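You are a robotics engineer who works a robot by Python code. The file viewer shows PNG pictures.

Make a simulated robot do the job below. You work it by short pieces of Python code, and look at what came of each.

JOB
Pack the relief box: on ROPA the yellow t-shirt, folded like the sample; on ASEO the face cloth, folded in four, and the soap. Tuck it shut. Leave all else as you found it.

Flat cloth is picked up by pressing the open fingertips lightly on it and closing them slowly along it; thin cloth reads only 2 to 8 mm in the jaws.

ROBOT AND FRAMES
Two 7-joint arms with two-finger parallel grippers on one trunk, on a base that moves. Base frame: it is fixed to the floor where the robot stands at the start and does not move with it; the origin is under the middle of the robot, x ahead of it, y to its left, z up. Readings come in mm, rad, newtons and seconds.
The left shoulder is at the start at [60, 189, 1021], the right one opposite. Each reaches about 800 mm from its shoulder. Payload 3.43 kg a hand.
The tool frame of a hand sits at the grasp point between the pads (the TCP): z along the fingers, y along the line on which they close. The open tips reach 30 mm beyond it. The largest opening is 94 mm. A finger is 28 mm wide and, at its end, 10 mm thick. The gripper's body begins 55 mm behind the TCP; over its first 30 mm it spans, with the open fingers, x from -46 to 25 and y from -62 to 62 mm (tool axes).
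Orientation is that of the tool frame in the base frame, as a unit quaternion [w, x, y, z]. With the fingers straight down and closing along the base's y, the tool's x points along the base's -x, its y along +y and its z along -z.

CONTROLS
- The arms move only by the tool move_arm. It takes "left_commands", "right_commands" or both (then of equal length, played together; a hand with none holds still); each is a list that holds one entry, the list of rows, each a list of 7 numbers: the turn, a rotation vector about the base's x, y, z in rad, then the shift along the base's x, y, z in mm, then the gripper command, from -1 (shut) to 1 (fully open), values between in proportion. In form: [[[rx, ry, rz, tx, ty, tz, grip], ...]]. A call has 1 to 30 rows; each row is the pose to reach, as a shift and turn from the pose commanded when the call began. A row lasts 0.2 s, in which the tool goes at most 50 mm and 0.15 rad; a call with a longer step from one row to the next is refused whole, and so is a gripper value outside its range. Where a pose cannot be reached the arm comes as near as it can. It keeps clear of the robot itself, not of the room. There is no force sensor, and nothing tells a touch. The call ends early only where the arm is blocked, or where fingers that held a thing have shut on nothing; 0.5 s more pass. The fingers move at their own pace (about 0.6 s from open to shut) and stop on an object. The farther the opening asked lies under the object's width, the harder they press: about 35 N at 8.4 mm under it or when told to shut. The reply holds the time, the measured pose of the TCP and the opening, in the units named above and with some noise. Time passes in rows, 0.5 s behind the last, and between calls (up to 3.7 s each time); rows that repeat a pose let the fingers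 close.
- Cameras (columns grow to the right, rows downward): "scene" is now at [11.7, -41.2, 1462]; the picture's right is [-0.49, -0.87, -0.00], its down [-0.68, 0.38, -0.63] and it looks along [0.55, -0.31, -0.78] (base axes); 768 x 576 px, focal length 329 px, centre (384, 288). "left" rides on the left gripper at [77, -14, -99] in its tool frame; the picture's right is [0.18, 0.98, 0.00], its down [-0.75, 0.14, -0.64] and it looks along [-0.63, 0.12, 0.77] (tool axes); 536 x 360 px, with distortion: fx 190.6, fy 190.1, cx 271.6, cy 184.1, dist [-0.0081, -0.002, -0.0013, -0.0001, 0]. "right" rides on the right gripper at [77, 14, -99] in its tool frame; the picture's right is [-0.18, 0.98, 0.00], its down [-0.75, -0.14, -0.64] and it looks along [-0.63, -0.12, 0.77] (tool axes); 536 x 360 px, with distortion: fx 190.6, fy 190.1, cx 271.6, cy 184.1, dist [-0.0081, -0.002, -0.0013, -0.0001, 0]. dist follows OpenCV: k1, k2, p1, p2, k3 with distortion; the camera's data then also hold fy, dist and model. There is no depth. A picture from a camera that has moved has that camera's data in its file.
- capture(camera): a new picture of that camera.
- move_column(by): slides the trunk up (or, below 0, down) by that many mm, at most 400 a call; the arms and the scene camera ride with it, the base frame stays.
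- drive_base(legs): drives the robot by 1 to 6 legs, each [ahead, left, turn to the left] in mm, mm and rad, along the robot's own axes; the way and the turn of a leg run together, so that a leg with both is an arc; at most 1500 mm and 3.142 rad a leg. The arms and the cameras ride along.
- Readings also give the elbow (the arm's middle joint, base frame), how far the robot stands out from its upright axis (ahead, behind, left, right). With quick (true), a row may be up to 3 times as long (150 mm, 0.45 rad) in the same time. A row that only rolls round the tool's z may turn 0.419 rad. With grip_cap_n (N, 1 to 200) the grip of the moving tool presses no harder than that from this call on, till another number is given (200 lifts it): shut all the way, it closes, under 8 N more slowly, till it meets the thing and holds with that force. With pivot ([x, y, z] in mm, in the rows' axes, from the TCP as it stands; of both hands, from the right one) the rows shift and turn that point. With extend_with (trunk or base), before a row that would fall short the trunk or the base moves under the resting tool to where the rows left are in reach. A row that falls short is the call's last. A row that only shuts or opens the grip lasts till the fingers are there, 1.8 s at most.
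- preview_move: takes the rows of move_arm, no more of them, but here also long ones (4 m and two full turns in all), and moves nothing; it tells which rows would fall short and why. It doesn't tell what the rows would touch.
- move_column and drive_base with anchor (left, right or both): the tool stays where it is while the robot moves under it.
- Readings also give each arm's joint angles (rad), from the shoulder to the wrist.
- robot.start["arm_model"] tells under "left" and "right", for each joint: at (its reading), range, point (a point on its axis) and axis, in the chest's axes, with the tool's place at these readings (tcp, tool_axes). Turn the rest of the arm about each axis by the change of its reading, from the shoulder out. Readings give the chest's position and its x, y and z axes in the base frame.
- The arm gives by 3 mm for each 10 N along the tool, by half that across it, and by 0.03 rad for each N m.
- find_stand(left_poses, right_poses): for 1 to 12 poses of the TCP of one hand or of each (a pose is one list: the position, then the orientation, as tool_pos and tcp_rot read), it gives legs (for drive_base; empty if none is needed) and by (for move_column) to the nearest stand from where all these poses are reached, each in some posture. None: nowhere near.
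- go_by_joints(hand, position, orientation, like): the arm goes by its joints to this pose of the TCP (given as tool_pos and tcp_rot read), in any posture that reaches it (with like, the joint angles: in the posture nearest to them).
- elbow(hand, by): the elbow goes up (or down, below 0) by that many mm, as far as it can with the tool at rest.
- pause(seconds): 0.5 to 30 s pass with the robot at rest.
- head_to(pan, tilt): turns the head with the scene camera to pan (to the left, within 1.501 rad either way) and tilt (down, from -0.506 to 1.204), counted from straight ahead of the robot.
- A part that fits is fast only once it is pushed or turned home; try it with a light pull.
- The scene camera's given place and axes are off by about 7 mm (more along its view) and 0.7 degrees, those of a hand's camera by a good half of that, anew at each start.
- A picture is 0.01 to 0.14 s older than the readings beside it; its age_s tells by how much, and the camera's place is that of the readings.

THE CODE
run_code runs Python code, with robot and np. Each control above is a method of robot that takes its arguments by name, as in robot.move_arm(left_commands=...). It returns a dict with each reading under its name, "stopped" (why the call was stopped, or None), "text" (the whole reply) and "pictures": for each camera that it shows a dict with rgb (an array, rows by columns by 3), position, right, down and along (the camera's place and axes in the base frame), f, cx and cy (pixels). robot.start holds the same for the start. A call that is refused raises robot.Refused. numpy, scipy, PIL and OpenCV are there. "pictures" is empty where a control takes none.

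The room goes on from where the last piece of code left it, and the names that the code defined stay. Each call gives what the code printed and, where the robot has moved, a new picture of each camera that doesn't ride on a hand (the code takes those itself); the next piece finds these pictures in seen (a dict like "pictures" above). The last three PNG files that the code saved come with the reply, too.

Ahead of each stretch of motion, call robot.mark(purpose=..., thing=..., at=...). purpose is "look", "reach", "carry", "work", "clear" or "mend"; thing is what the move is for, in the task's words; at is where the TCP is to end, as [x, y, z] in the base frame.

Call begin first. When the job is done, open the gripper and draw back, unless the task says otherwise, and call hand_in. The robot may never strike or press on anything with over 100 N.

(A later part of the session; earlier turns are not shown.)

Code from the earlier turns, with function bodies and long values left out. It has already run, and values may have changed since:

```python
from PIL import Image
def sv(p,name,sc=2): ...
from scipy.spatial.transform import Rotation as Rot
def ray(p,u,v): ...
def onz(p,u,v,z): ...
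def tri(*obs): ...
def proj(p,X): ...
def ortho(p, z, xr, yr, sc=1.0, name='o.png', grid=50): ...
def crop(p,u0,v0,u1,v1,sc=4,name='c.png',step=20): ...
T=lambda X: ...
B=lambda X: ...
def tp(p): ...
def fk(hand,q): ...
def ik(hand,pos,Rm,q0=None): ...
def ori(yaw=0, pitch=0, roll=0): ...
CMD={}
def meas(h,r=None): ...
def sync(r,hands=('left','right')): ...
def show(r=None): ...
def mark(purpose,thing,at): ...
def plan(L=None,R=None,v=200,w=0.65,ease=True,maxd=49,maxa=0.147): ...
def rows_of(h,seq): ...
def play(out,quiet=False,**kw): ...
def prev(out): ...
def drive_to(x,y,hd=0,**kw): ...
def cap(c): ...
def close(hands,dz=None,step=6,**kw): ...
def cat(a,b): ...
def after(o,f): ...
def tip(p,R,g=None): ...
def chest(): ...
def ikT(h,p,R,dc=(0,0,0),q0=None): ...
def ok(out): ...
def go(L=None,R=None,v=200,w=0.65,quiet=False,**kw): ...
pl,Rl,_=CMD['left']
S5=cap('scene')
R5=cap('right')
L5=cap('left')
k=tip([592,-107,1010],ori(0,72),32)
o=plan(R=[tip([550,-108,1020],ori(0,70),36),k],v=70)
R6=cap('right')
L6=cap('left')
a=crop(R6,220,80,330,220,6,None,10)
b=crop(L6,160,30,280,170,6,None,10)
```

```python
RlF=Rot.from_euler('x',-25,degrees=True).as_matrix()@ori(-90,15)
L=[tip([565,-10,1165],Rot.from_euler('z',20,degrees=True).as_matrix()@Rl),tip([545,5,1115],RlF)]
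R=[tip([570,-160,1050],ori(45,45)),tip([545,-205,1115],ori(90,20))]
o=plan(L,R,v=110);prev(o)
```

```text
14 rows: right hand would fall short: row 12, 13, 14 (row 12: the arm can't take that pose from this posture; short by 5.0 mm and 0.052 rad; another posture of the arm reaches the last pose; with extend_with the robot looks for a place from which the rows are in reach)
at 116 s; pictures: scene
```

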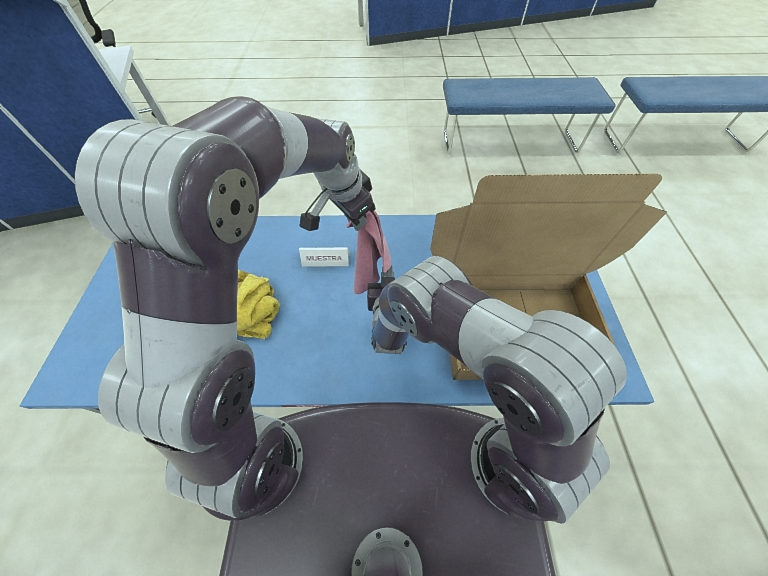

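```python
RlF=Rot.from_euler('x',-20,degrees=True).as_matrix()@ori(-90,35)
L=[tip([568,-10,1165],Rot.from_euler('z',20,degrees=True).as_matrix()@Rl),tip([550,10,1110],RlF)]
R=[tip([572,-155,1045],ori(45,60)),tip([550,-195,1110],ori(90,50))]
o=plan(L,R,v=110);prev(o)
```

```text
13 rows: every row is in reach
at 116 s; pictures: scene
```

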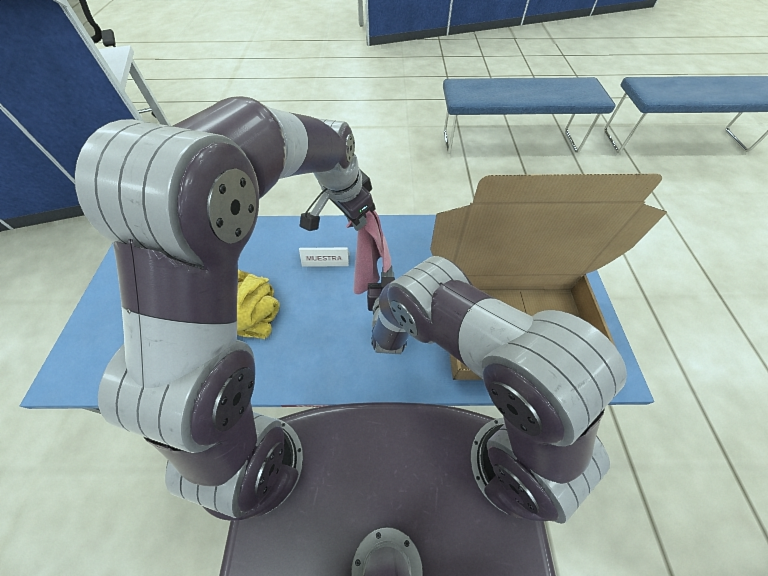

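```python
mark('mend','face cloth',R[-1][0])
play(o)
S5=cap('scene');R5=cap('right');L5=cap('left');sv(R5,'a.png');sv(L5,'b.png');crop(S5,300,190,470,360,6,'c.png',10);
```

```text
t 119.0 stopped None chest [  74.993  -96.464 1263.6  ] hd -0.009400977837894509
  left [ 532.8   18.6 1133.7] err [0.1 0.1 0.6] rot err 0.011 gap 7.0 q [-0.054, -0.321, 1.18, 1.656, 1.665, 0.239, -2.981]
  right [ 527.3 -193.9 1130. ] err [0.3 1.1 0.7] rot err 0.011 gap 2.9 q [-0.382, -0.054, 0.869, 1.979, 0.567, -0.555, -1.815]
at 119 s; pictures: scene, a.png, b.png, c.png
```

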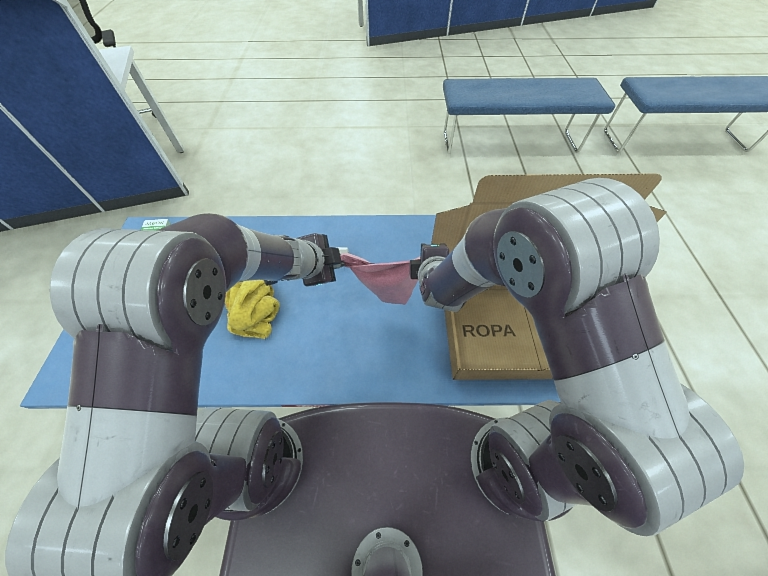

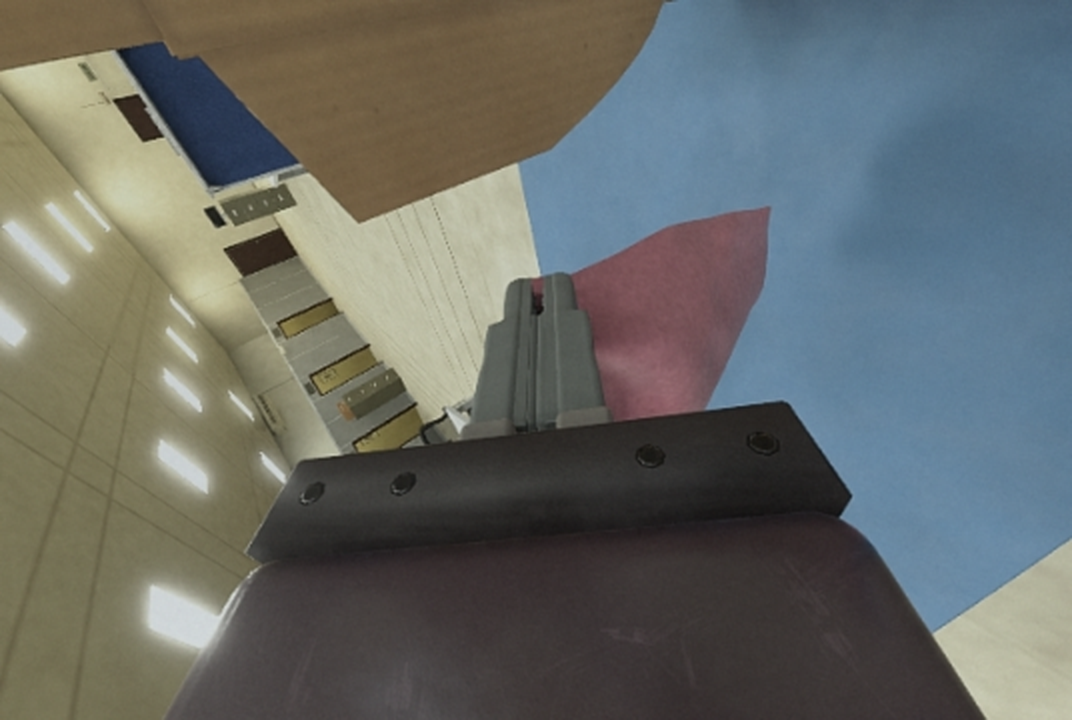

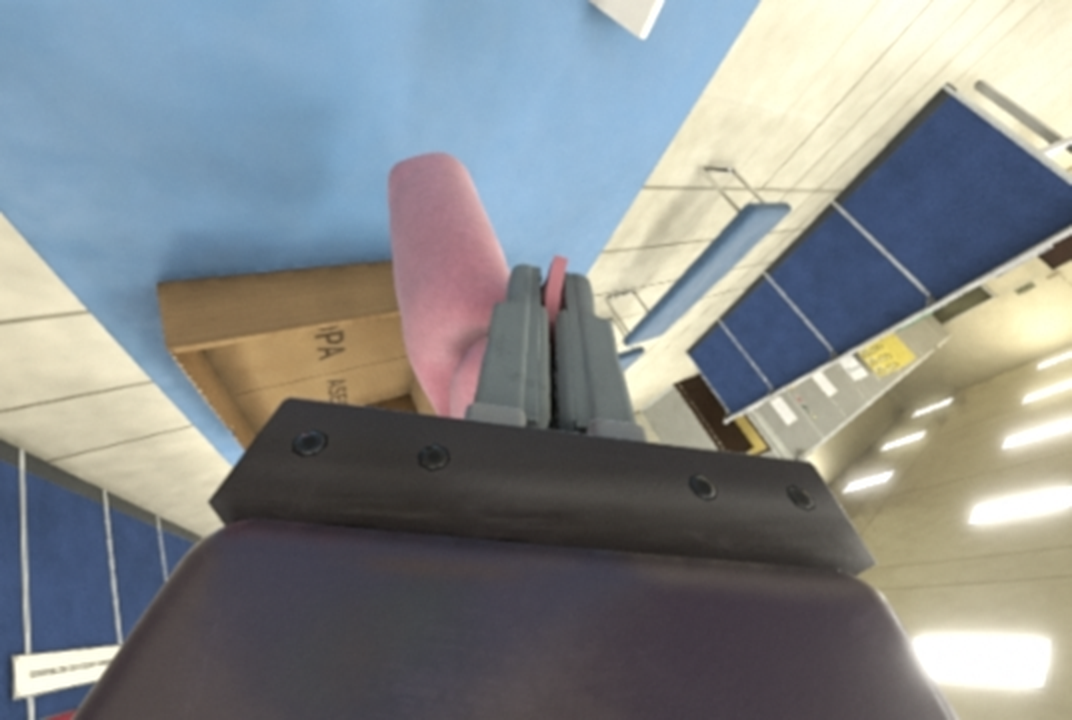

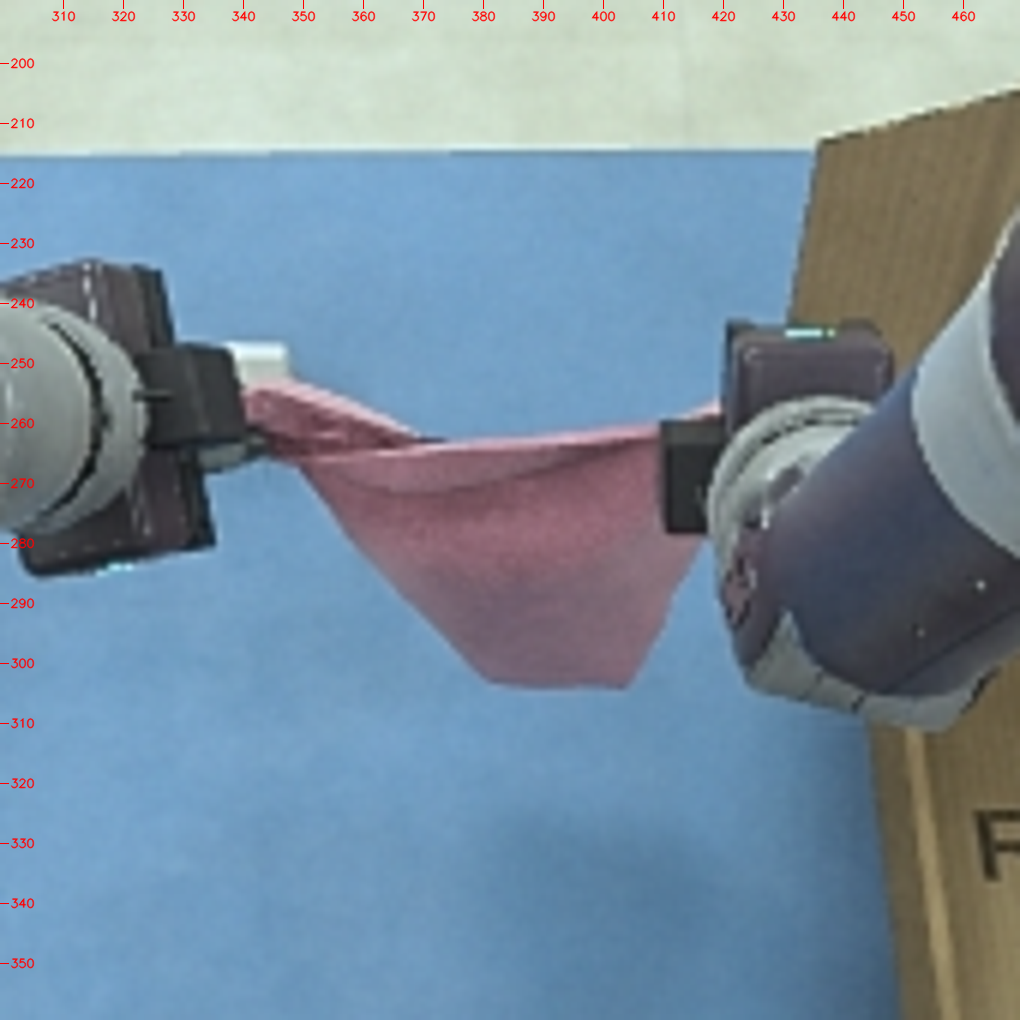

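```python
def lo(roll,pitch): return Rot.from_euler('x',roll,degrees=True).as_matrix()@ori(-90,pitch)
for xe,pr in((400,45),(400,35),(420,45)):
    L=[tip([625,12,1060],lo(-18,25)),tip([615,14,1010],lo(-18,22)),tip([520,16,915],lo(-18,15)),tip([xe,18,828],lo(-18,10))]
    R=[tip([625,-193,1060],ori(90,50)),tip([615,-193,1010],ori(90,50)),tip([520,-193,915],ori(90,48)),tip([xe,-193,822],ori(90,pr))]
    o=plan(L,R,v=130);prev(o)
```

```text
17 rows: left hand would fall short: row 15, 16, 17 (row 15: joint 3, 7 at its end (1 is at the shoulder); short by 28.0 mm and 0.0 rad; another posture of the arm reaches the last pose; with extend_with the robot looks for a place from which the rows are in reach)
17 rows: left hand would fall short: row 15, 16, 17 (row 15: joint 3, 7 at its end (1 is at the shoulder); short by 28.0 mm and 0.0 rad; another posture of the arm reaches the last pose; with extend_with the robot looks for a place from which the rows are in reach)
16 rows: left hand would fall short: row 14, 15, 16 (row 14: joint 3, 7 at its end (1 is at the shoulder); short by 9.0 mm and 0.0 rad; another posture of the arm reaches the last pose; with extend_with the robot looks for a place from which the rows are in reach)
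at 121 s; pictures: scene
```

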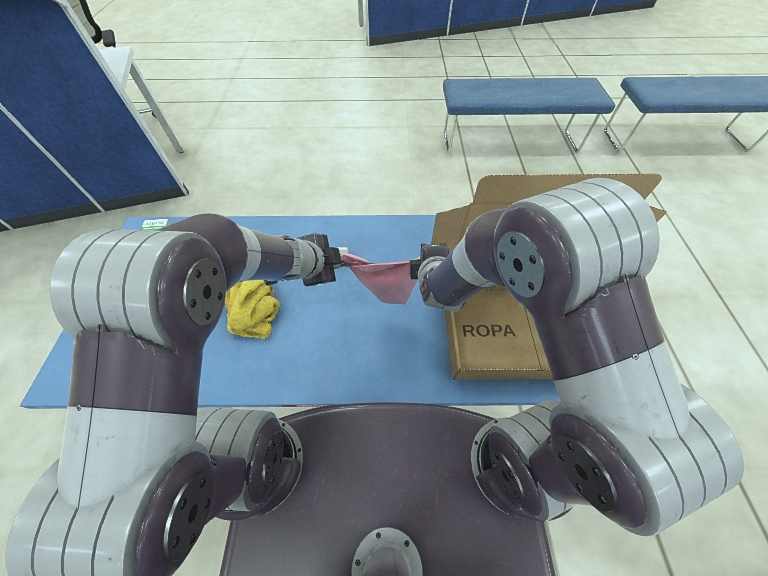

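```python
def lo(roll,pitch,yaw=-90): return Rot.from_euler('x',roll,degrees=True).as_matrix()@ori(yaw,pitch)
for xe,rl,pl_,yw in((400,-8,0,-85),(400,-15,5,-70),(400,0,0,-90)):
    L=[tip([625,12,1060],lo(-15,18,(yw-90)/2)),tip([615,14,1010],lo(-15,12,yw)),tip([520,16,915],lo((rl-15)/2,6,yw)),tip([xe,18,830],lo(rl,pl_,yw))]
    R=[tip([625,-193,1060],ori(90,50)),tip([615,-193,1010],ori(90,50)),tip([520,-193,915],ori(90,48)),tip([xe,-193,824],ori(90,45))]
    o=plan(L,R,v=130);prev(o)
```

```text
17 rows: every row is in reach
17 rows: every row is in reach
17 rows: every row is in reach
at 121 s; pictures: scene
```

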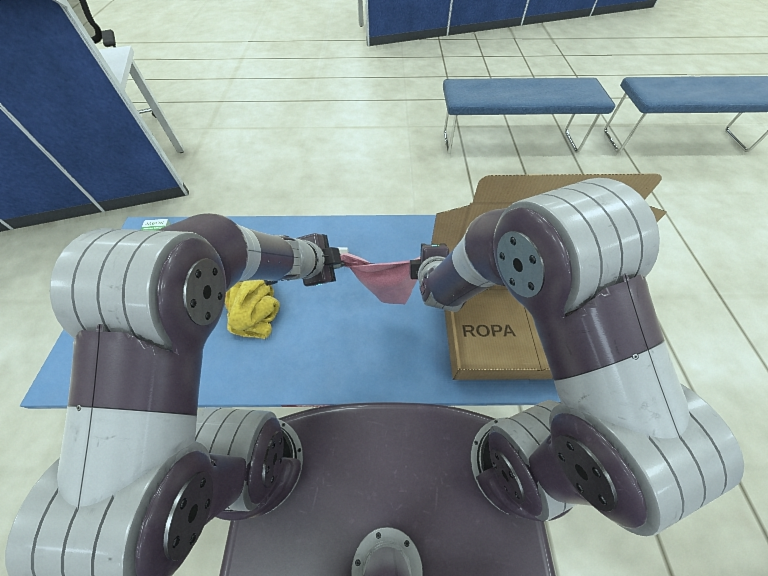

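```python
xe,rl,pl_,yw=392,-8,0,-85
L=[tip([625,14,1060],lo(-15,18,(yw-90)/2)),tip([615,16,1010],lo(-15,12,yw)),tip([520,18,915],lo((rl-15)/2,6,yw)),tip([xe,20,828],lo(rl,pl_,yw))]
R=[tip([625,-193,1060],ori(90,50)),tip([615,-193,1010],ori(90,50)),tip([520,-193,915],ori(90,48)),tip([xe,-193,822],ori(90,45))]
mark('mend','face cloth',R[-1][0])
go(L,R,v=130)
S5=cap('scene');R5=cap('right');L5=cap('left');sv(R5,'a.png');sv(L5,'b.png');ortho(S5,803,(300,700),(-300,100),2.5,'c.png',20);
```

```text
t 125.9 stopped None chest [  75.21   -96.409 1262.2  ] hd -0.009400977837894509
  left [391.1  24.8 857.8] err [-0.9  0.6  0.1] rot err 0.003 gap 6.7 q [-0.143, 0.415, 1.44, 1.225, 1.293, 0.141, -2.62]
  right [ 371.1 -192.2  843.2] err [ 0.3  0.8 -0. ] rot err 0.011 gap 2.9 q [-0.799, 1.18, 0.841, 1.794, 0.545, -1.321, -1.089]
at 126 s; pictures: scene, a.png, b.png, c.png
```

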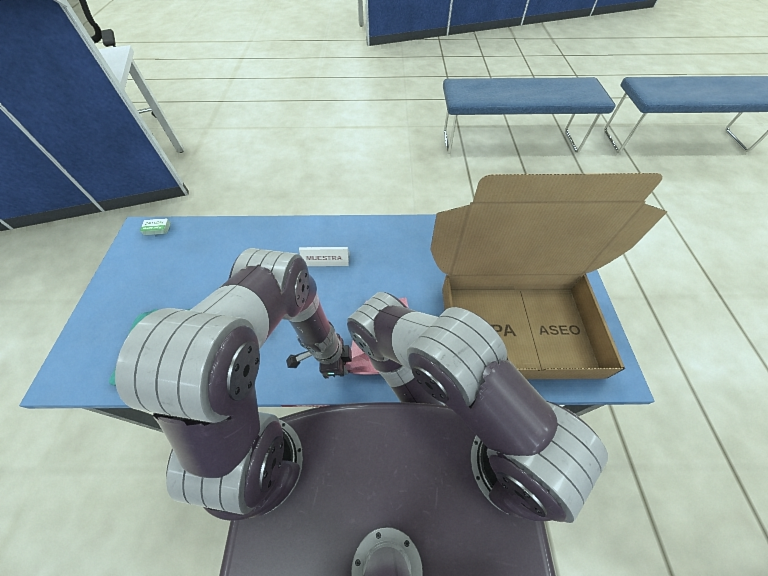

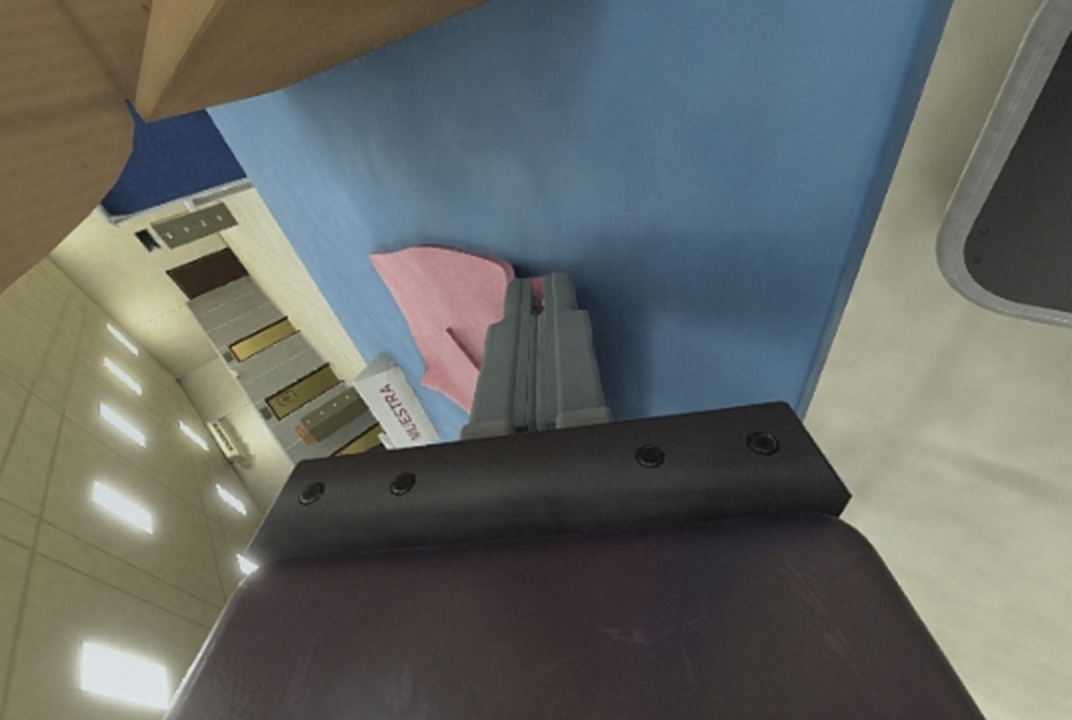

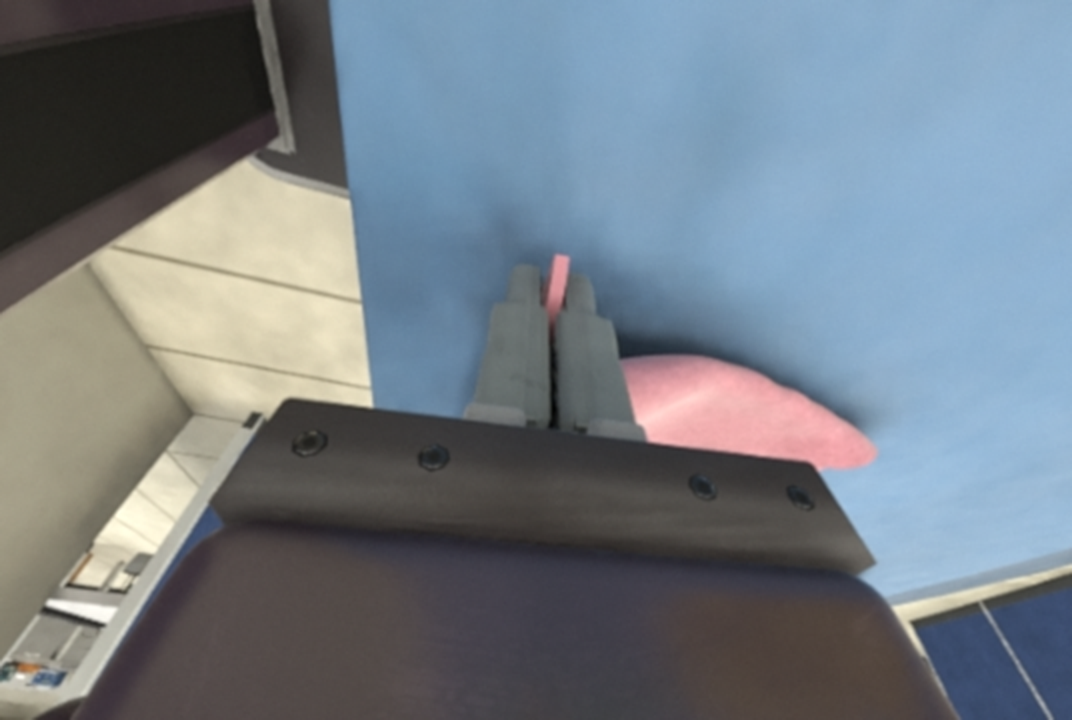

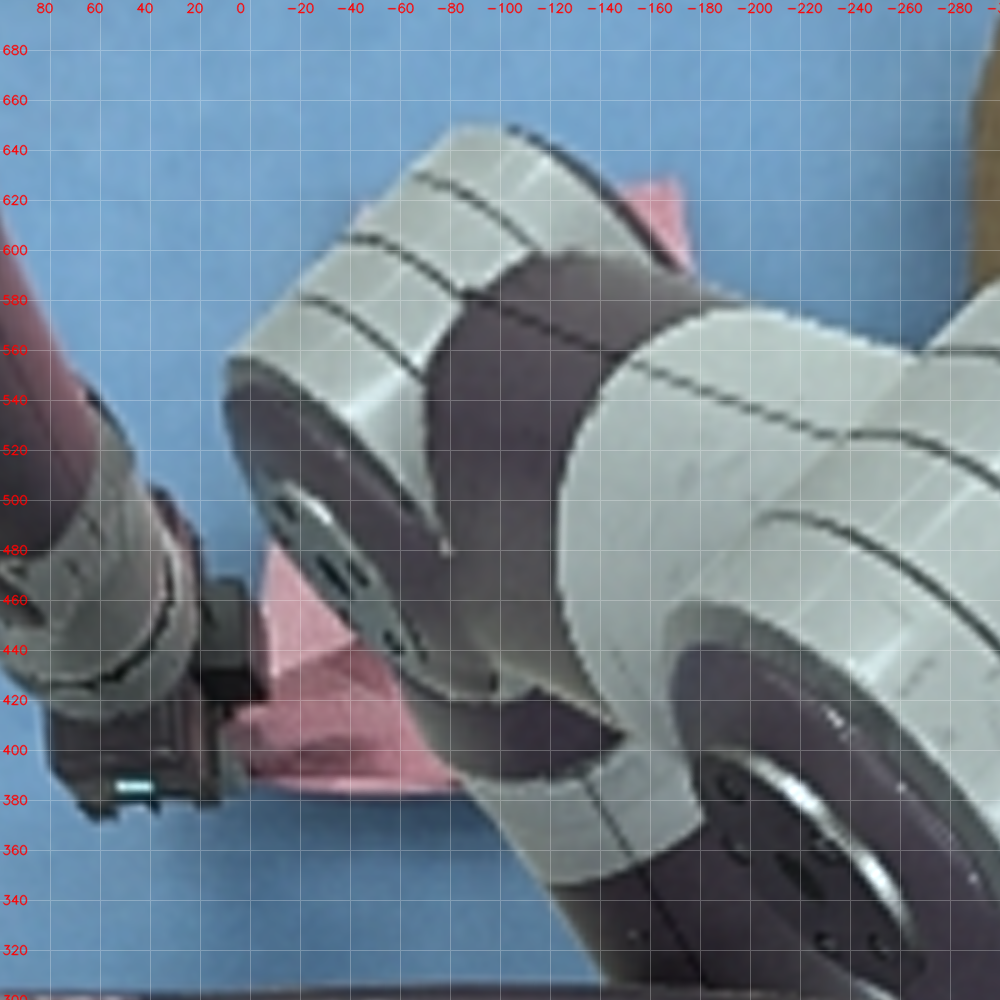

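```python
L=[(CMD['left'][0]+[0,2,1],None,26),(CMD['left'][0]+[-5,22,35],None,28),([470,90,960],ori(-90,0),28)]
R=[(CMD['right'][0]+[-1,0,1],None,22),(CMD['right'][0]+[-25,-4,30],ori(90,38),24),([470,-235,960],ori(90,3),28)]
mark('clear','face cloth',R[-1][0])
go(L,R,v=[7,90,160])
S5=cap('scene');R5=cap('right');L5=cap('left');ortho(R5,806,(300,700),(-300,100),2.5,'a.png',20);ortho(L5,806,(300,700),(-300,100),2.5,'b.png',20);ortho(S5,806,(300,700),(-300,100),2.5,'c.png',20);
```

```text
Traceback (most recent call last):
  File "code60", line 4, in <module>
    go(L,R,v=[7,90,160])
    ~~^^^^^^^^^^^^^^^^^^
  File "code25", line 9, in go
    def go(L=None,R=None,v=200,w=0.65,quiet=False,**kw): return play(ok(plan(L,R,v,w)),quiet,**kw)
                                                                     ~~^^^^^^^^^^^^^^^
  File "code25", line 7, in ok
    if 'every row is in reach' not in r['text']: raise RuntimeError('preview (%d rows): '%N+r['text'])
                                                 ^^^^^^^^^^^^^^^^^^^^^^^^^^^^^^^^^^^^^^^^^^^^^^^^^^^^^
RuntimeError: preview (10 rows): right hand would fall short: row 4, 5, 6 (row 4: the arm would meet the robot's body; short by 20.0 mm and 0.052 rad; another posture of the arm reaches the last pose; with extend_with the robot looks for a place from which the rows are in reach)
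at 126 s; pictures: scene
```

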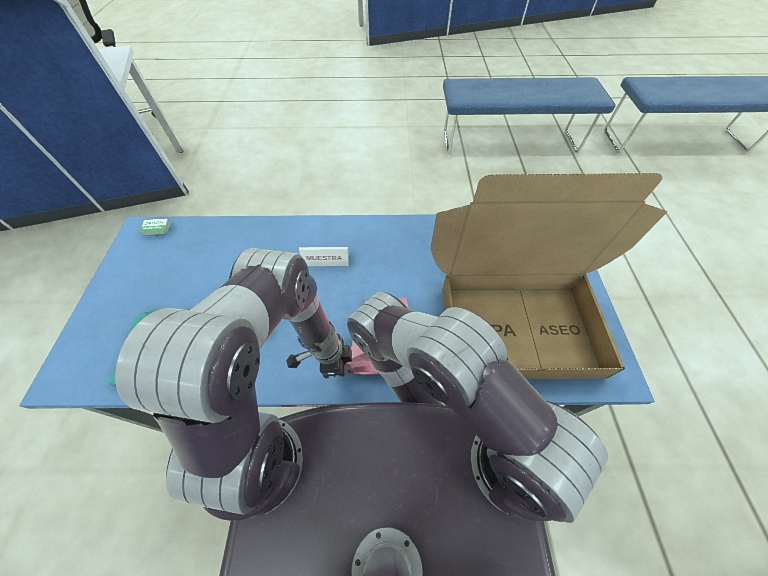

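```python
L=[(CMD['left'][0]+[0,2,1],None,26),(CMD['left'][0]+[-5,22,25],None,28),([410,70,920],None,28),([470,90,960],ori(-90,0),28)]
R=[(CMD['right'][0]+[0,-2,1],None,22),([368,-222,856],ori(90,33),24),([405,-235,910],ori(90,18),26),([470,-235,960],ori(90,3),28)]
mark('clear','face cloth',R[-1][0])
go(L,R,v=[7,90,140,160])
S5=cap('scene');R5=cap('right');L5=cap('left');ortho(R5,806,(300,700),(-300,100),2.5,'a.png',20);ortho(L5,806,(300,700),(-300,100),2.5,'b.png',20);ortho(S5,806,(300,700),(-300,100),2.5,'c.png',20);
```

```text
t 130.5 stopped None chest [  76.187  -96.622 1263.3  ] hd -0.009400977837894509
  left [468.5  89.5 960.1] err [-1.5 -0.5  0.1] rot err 0.005 gap 26.9 q [0.0, 1.004, -0.188, 2.241, -0.052, 0.082, -1.506]
  right [ 470.4 -234.4  960.7] err [0.4 0.6 0.7] rot err 0.009 gap 27.8 q [-0.166, 0.843, 0.117, 2.079, -0.157, 0.056, -1.25]
at 130 s; pictures: scene, a.png, b.png, c.png
```

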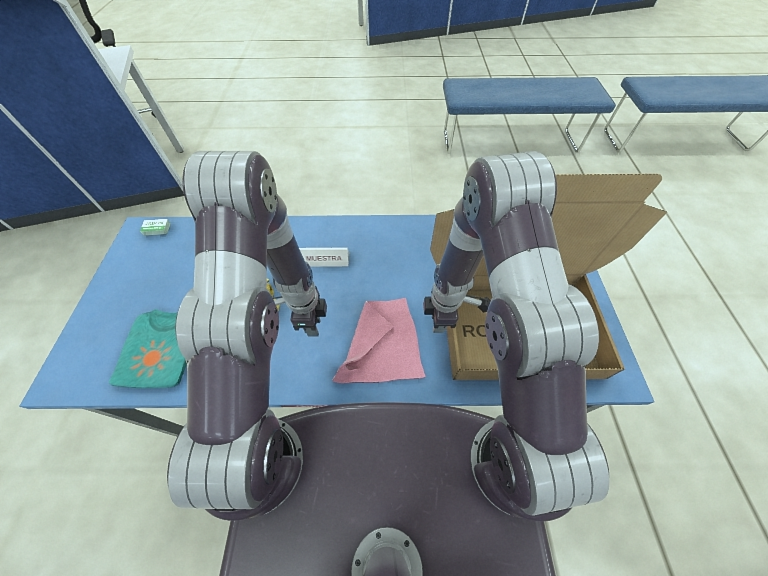

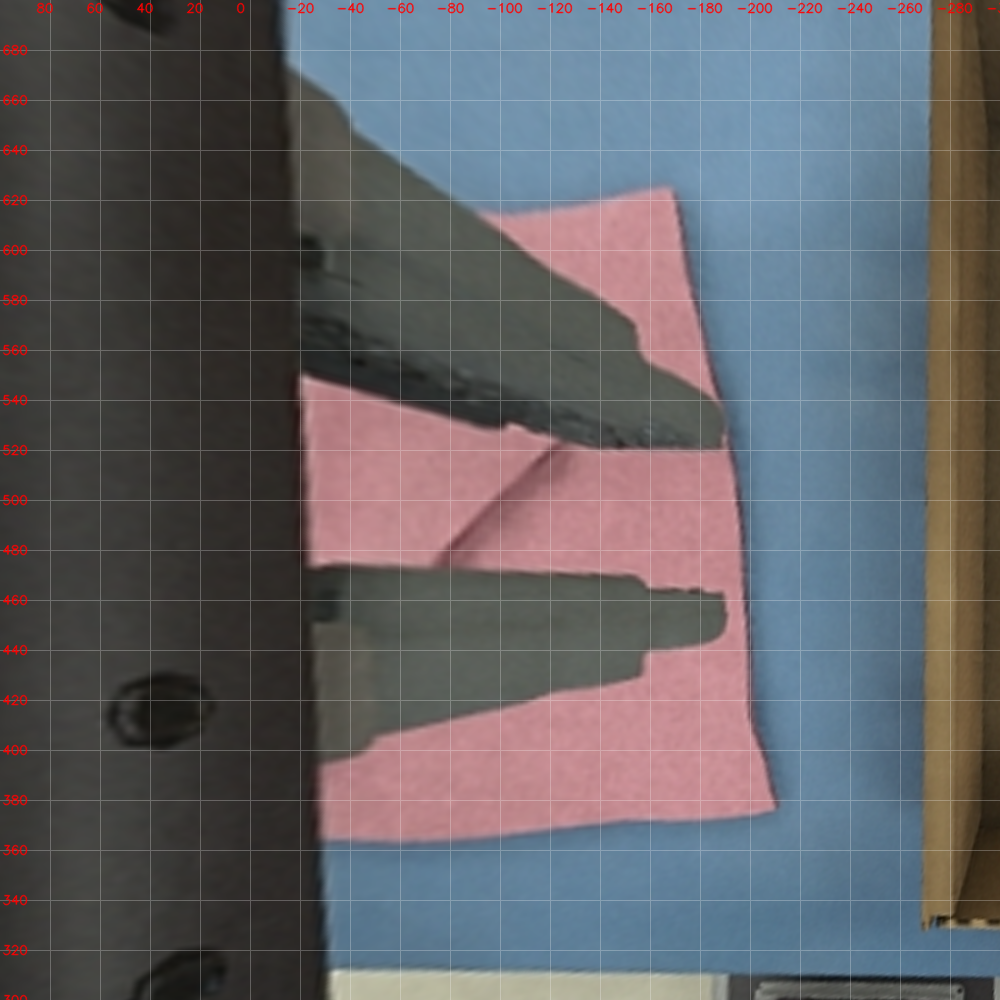

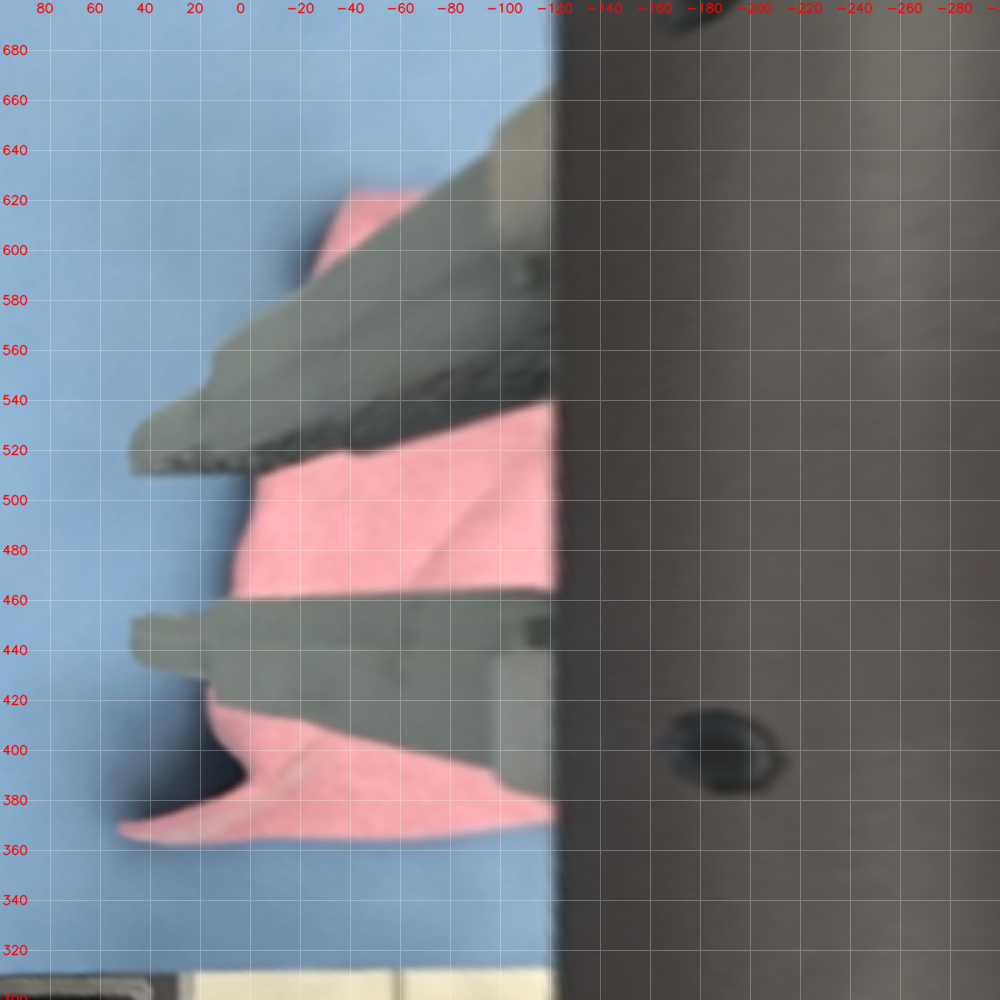

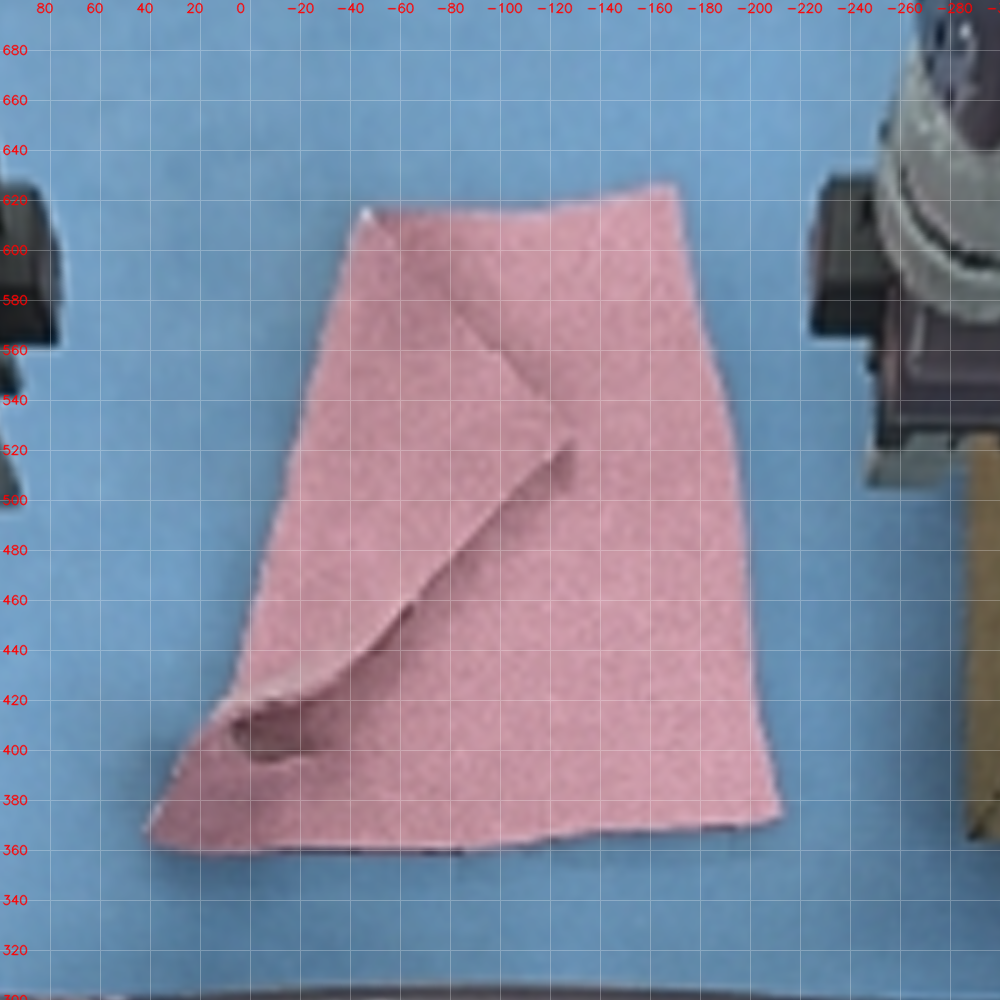

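```python
L=[([420,45,915],ori(-45),30),([376,12,862],ori(0),30)]
R=[([425,-205,915],ori(45),30),([385,-186,862],ori(2),30)]
mark('reach','face cloth',R[-1][0])
go(L,R,v=160)
R5=cap('right');L5=cap('left');Image.fromarray(np.hstack([ortho(L5,803,(320,480),(-70,90),4,None,20),ortho(R5,803,(320,480),(-270,-110),4,None,20)])).save('a.png');sv(L5,'b.png')
```

```text
t 134.1 stopped None chest [  76.025  -96.894 1263.1  ] hd -0.009400977837894509
  left [375.   12.4 862.1] err [-1.   0.4  0.1] rot err 0.009 gap 30.0 q [-0.318, 1.215, 0.049, 2.224, 0.023, -0.34, 0.305]
  right [ 384.8 -185.6  862.4] err [-0.2  0.4  0.4] rot err 0.008 gap 30.7 q [-0.384, 0.97, 0.468, 1.913, -0.033, -0.209, 0.375]
at 134 s; pictures: scene, a.png, b.png
```

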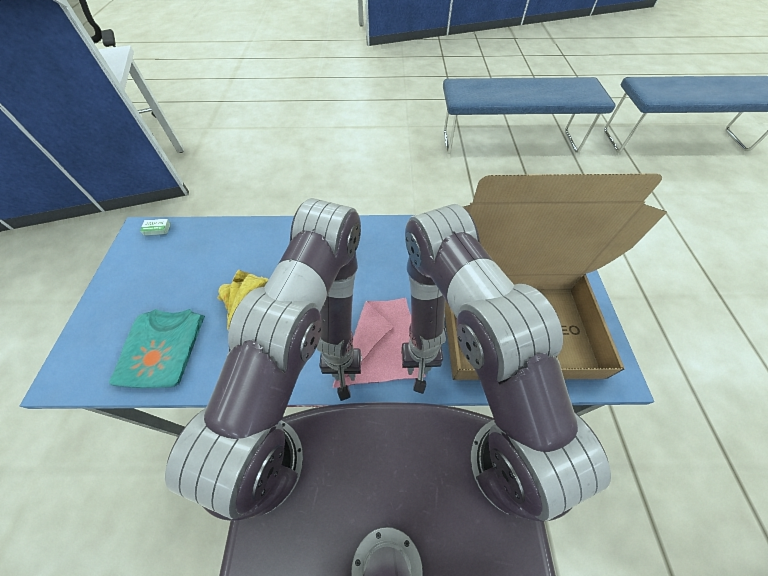

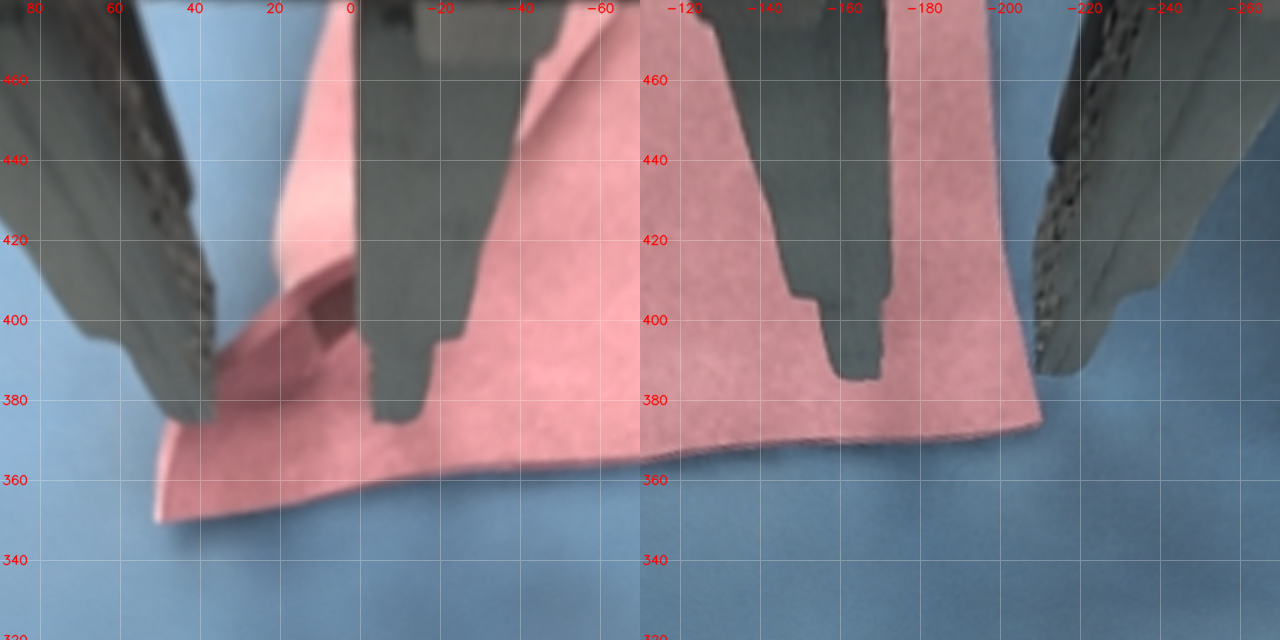

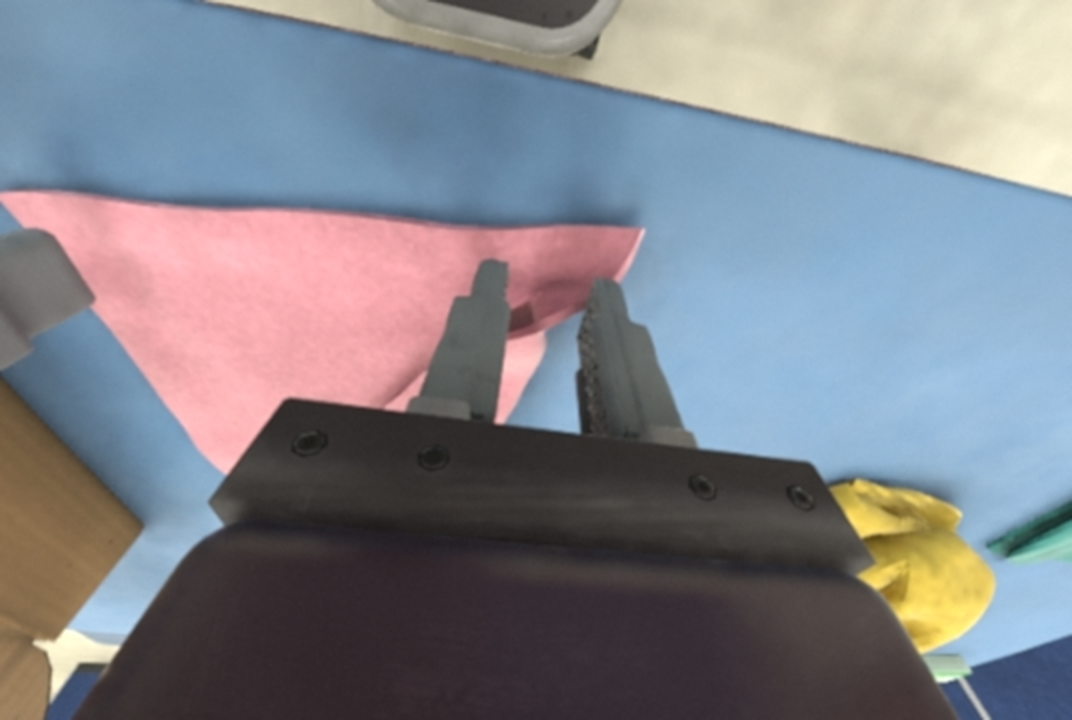

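```python
mark('reach','face cloth',[384,-185,829])
go([([367,17,848],ori(5)),([367,17,831],)],[([384,-185,846],),([384,-185,829],)],v=[60,45])
def close2(shift,step=6):
    g0=max(CMD[h][2] for h in shift);n=int(np.ceil(g0/step));out={}
    for h,d in shift.items():
        p,R,g=CMD[h];out[h]=[(p+np.array(d)*(i+1)/n,R,max(0,g*(1-(i+1)/n))) for i in range(n)]
    return out
play(close2({'left':[0,-11,0],'right':[0,11,0]}))
mark('work','face cloth',[410,-178,1110])
go([([385,5,880],),([440,2,980],ori(0)),([410,2,1112],ori(0))],[([400,-174,878],),([442,-177,978],ori(0)),([410,-177,1110],ori(0))],v=[100,150,150])
S5=cap('scene');R5=cap('right');L5=cap('left');sv(R5,'a.png');sv(L5,'b.png');crop(S5,300,250,470,400,6,'c.png',10);
```

```text
t 135.5 stopped None chest [  74.398  -96.847 1263.8  ] hd -0.009400977837894509
  left [365.9  17.4 834.5] err [-1.1  0.4  3.5] rot err 0.010 gap 30.0 q [-0.305, 1.3, 0.079, 2.159, 0.014, -0.387, 0.393]
  right [ 383.9 -184.1  832.3] err [-0.1  0.9  3.3] rot err 0.009 gap 28.3 q [-0.389, 1.072, 0.476, 1.822, -0.033, -0.229, 0.38]
t 136.8 stopped None chest [  74.398  -96.847 1263.5  ] hd -0.009400977837894509
  left [365.1   7.4 834.7] err [-1.9  1.4  3.7] rot err 0.009 gap 7.9 q [-0.347, 1.297, 0.079, 2.155, 0.019, -0.382, 0.428]
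  right [ 383.  -174.5  832.7] err [-1.  -0.5  3.7] rot err 0.008 gap 6.7 q [-0.426, 1.07, 0.473, 1.817, -0.019, -0.222, 0.405]
Traceback (most recent call last):
  File "code63", line 10, in <module>
    go([([385,5,880],),([440,2,980],ori(0)),([410,2,1112],ori(0))],[([400,-174,878],),([442,-177,978],ori(0)),([410,-177,1110],ori(0))],v=[100,150,150])
    ~~^^^^^^^^^^^^^^^^^^^^^^^^^^^^^^^^^^^^^^^^^^^^^^^^^^^^^^^^^^^^^^^^^^^^^^^^^^^^^^^^^^^^^^^^^^^^^^^^^^^^^^^^^^^^^^^^^^^^^^^^^^^^^^^^^^^^^^^^^^^^^^^^^^
  File "code25", line 9, in go
    def go(L=None,R=None,v=200,w=0.65,quiet=False,**kw): return play(ok(plan(L,R,v,w)),quiet,**kw)
                                                                     ~~^^^^^^^^^^^^^^^
  File "code25", line 7, in ok
    if 'every row is in reach' not in r['text']: raise RuntimeError('preview (%d rows): '%N+r['text'])
                                                 ^^^^^^^^^^^^^^^^^^^^^^^^^^^^^^^^^^^^^^^^^^^^^^^^^^^^^
RuntimeError: preview (11 rows): right hand would fall short: row 6, 7, 8, 9, 10, 11 (row 6: the arm can't take that pose from this posture; short by 32.0 mm and 0.017 rad; another posture of the arm reaches the last pose; with extend_with the robot looks for a place from which the rows are in reach)
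at 137 s; pictures: scene
```

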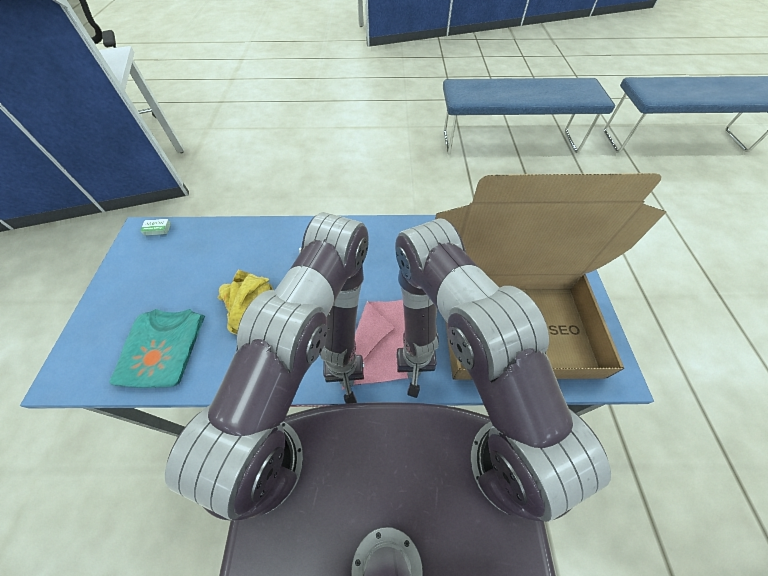

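```python
def tryv(cands):
    for i,(L,R,v) in enumerate(cands):
        o=plan(L,R,v)
        try: ok(o);print(i,'ok');return o
        except RuntimeError as e: print(i,str(e)[:260])
c=[]
for xm,p,v in((410,0,150),(440,0,100),(440,8,150),(410,-6,150),(470,0,120)):
    c.append(([([385,5,880],),([xm,2,980],ori(0,p/2)),([410,2,1112],ori(0,p))],[([400,-174,878],),([xm,-177,978],ori(0,p/2)),([410,-177,1110],ori(0,p))],[100,v,v]))
o=tryv(c)
```

```text
0 ok
at 137 s; pictures: scene
```

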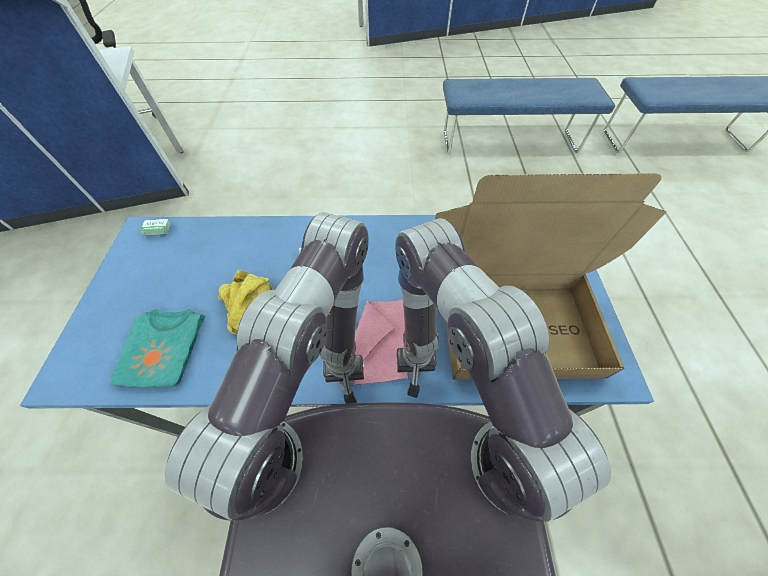

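```python
mark('work','face cloth',[410,-177,1110])
play(o)
S5=cap('scene');R5=cap('right');L5=cap('left');sv(R5,'a.png');sv(L5,'b.png');crop(S5,300,250,470,400,6,'c.png',10);
```

```text
t 140.8 stopped None chest [  75.635  -96.809 1263.3  ] hd -0.009400977837894509
  left [ 409.8    2.9 1112.6] err [-0.2  0.9  0.6] rot err 0.007 gap 3.1 q [-0.307, 0.45, -0.182, 2.449, -0.01, 0.431, 0.325]
  right [ 410.6 -176.1 1109.9] err [ 0.6  0.9 -0.1] rot err 0.008 gap 4.3 q [-0.384, 0.443, -0.115, 2.374, 0.014, 0.442, 0.365]
at 141 s; pictures: scene, a.png, b.png, c.png
```

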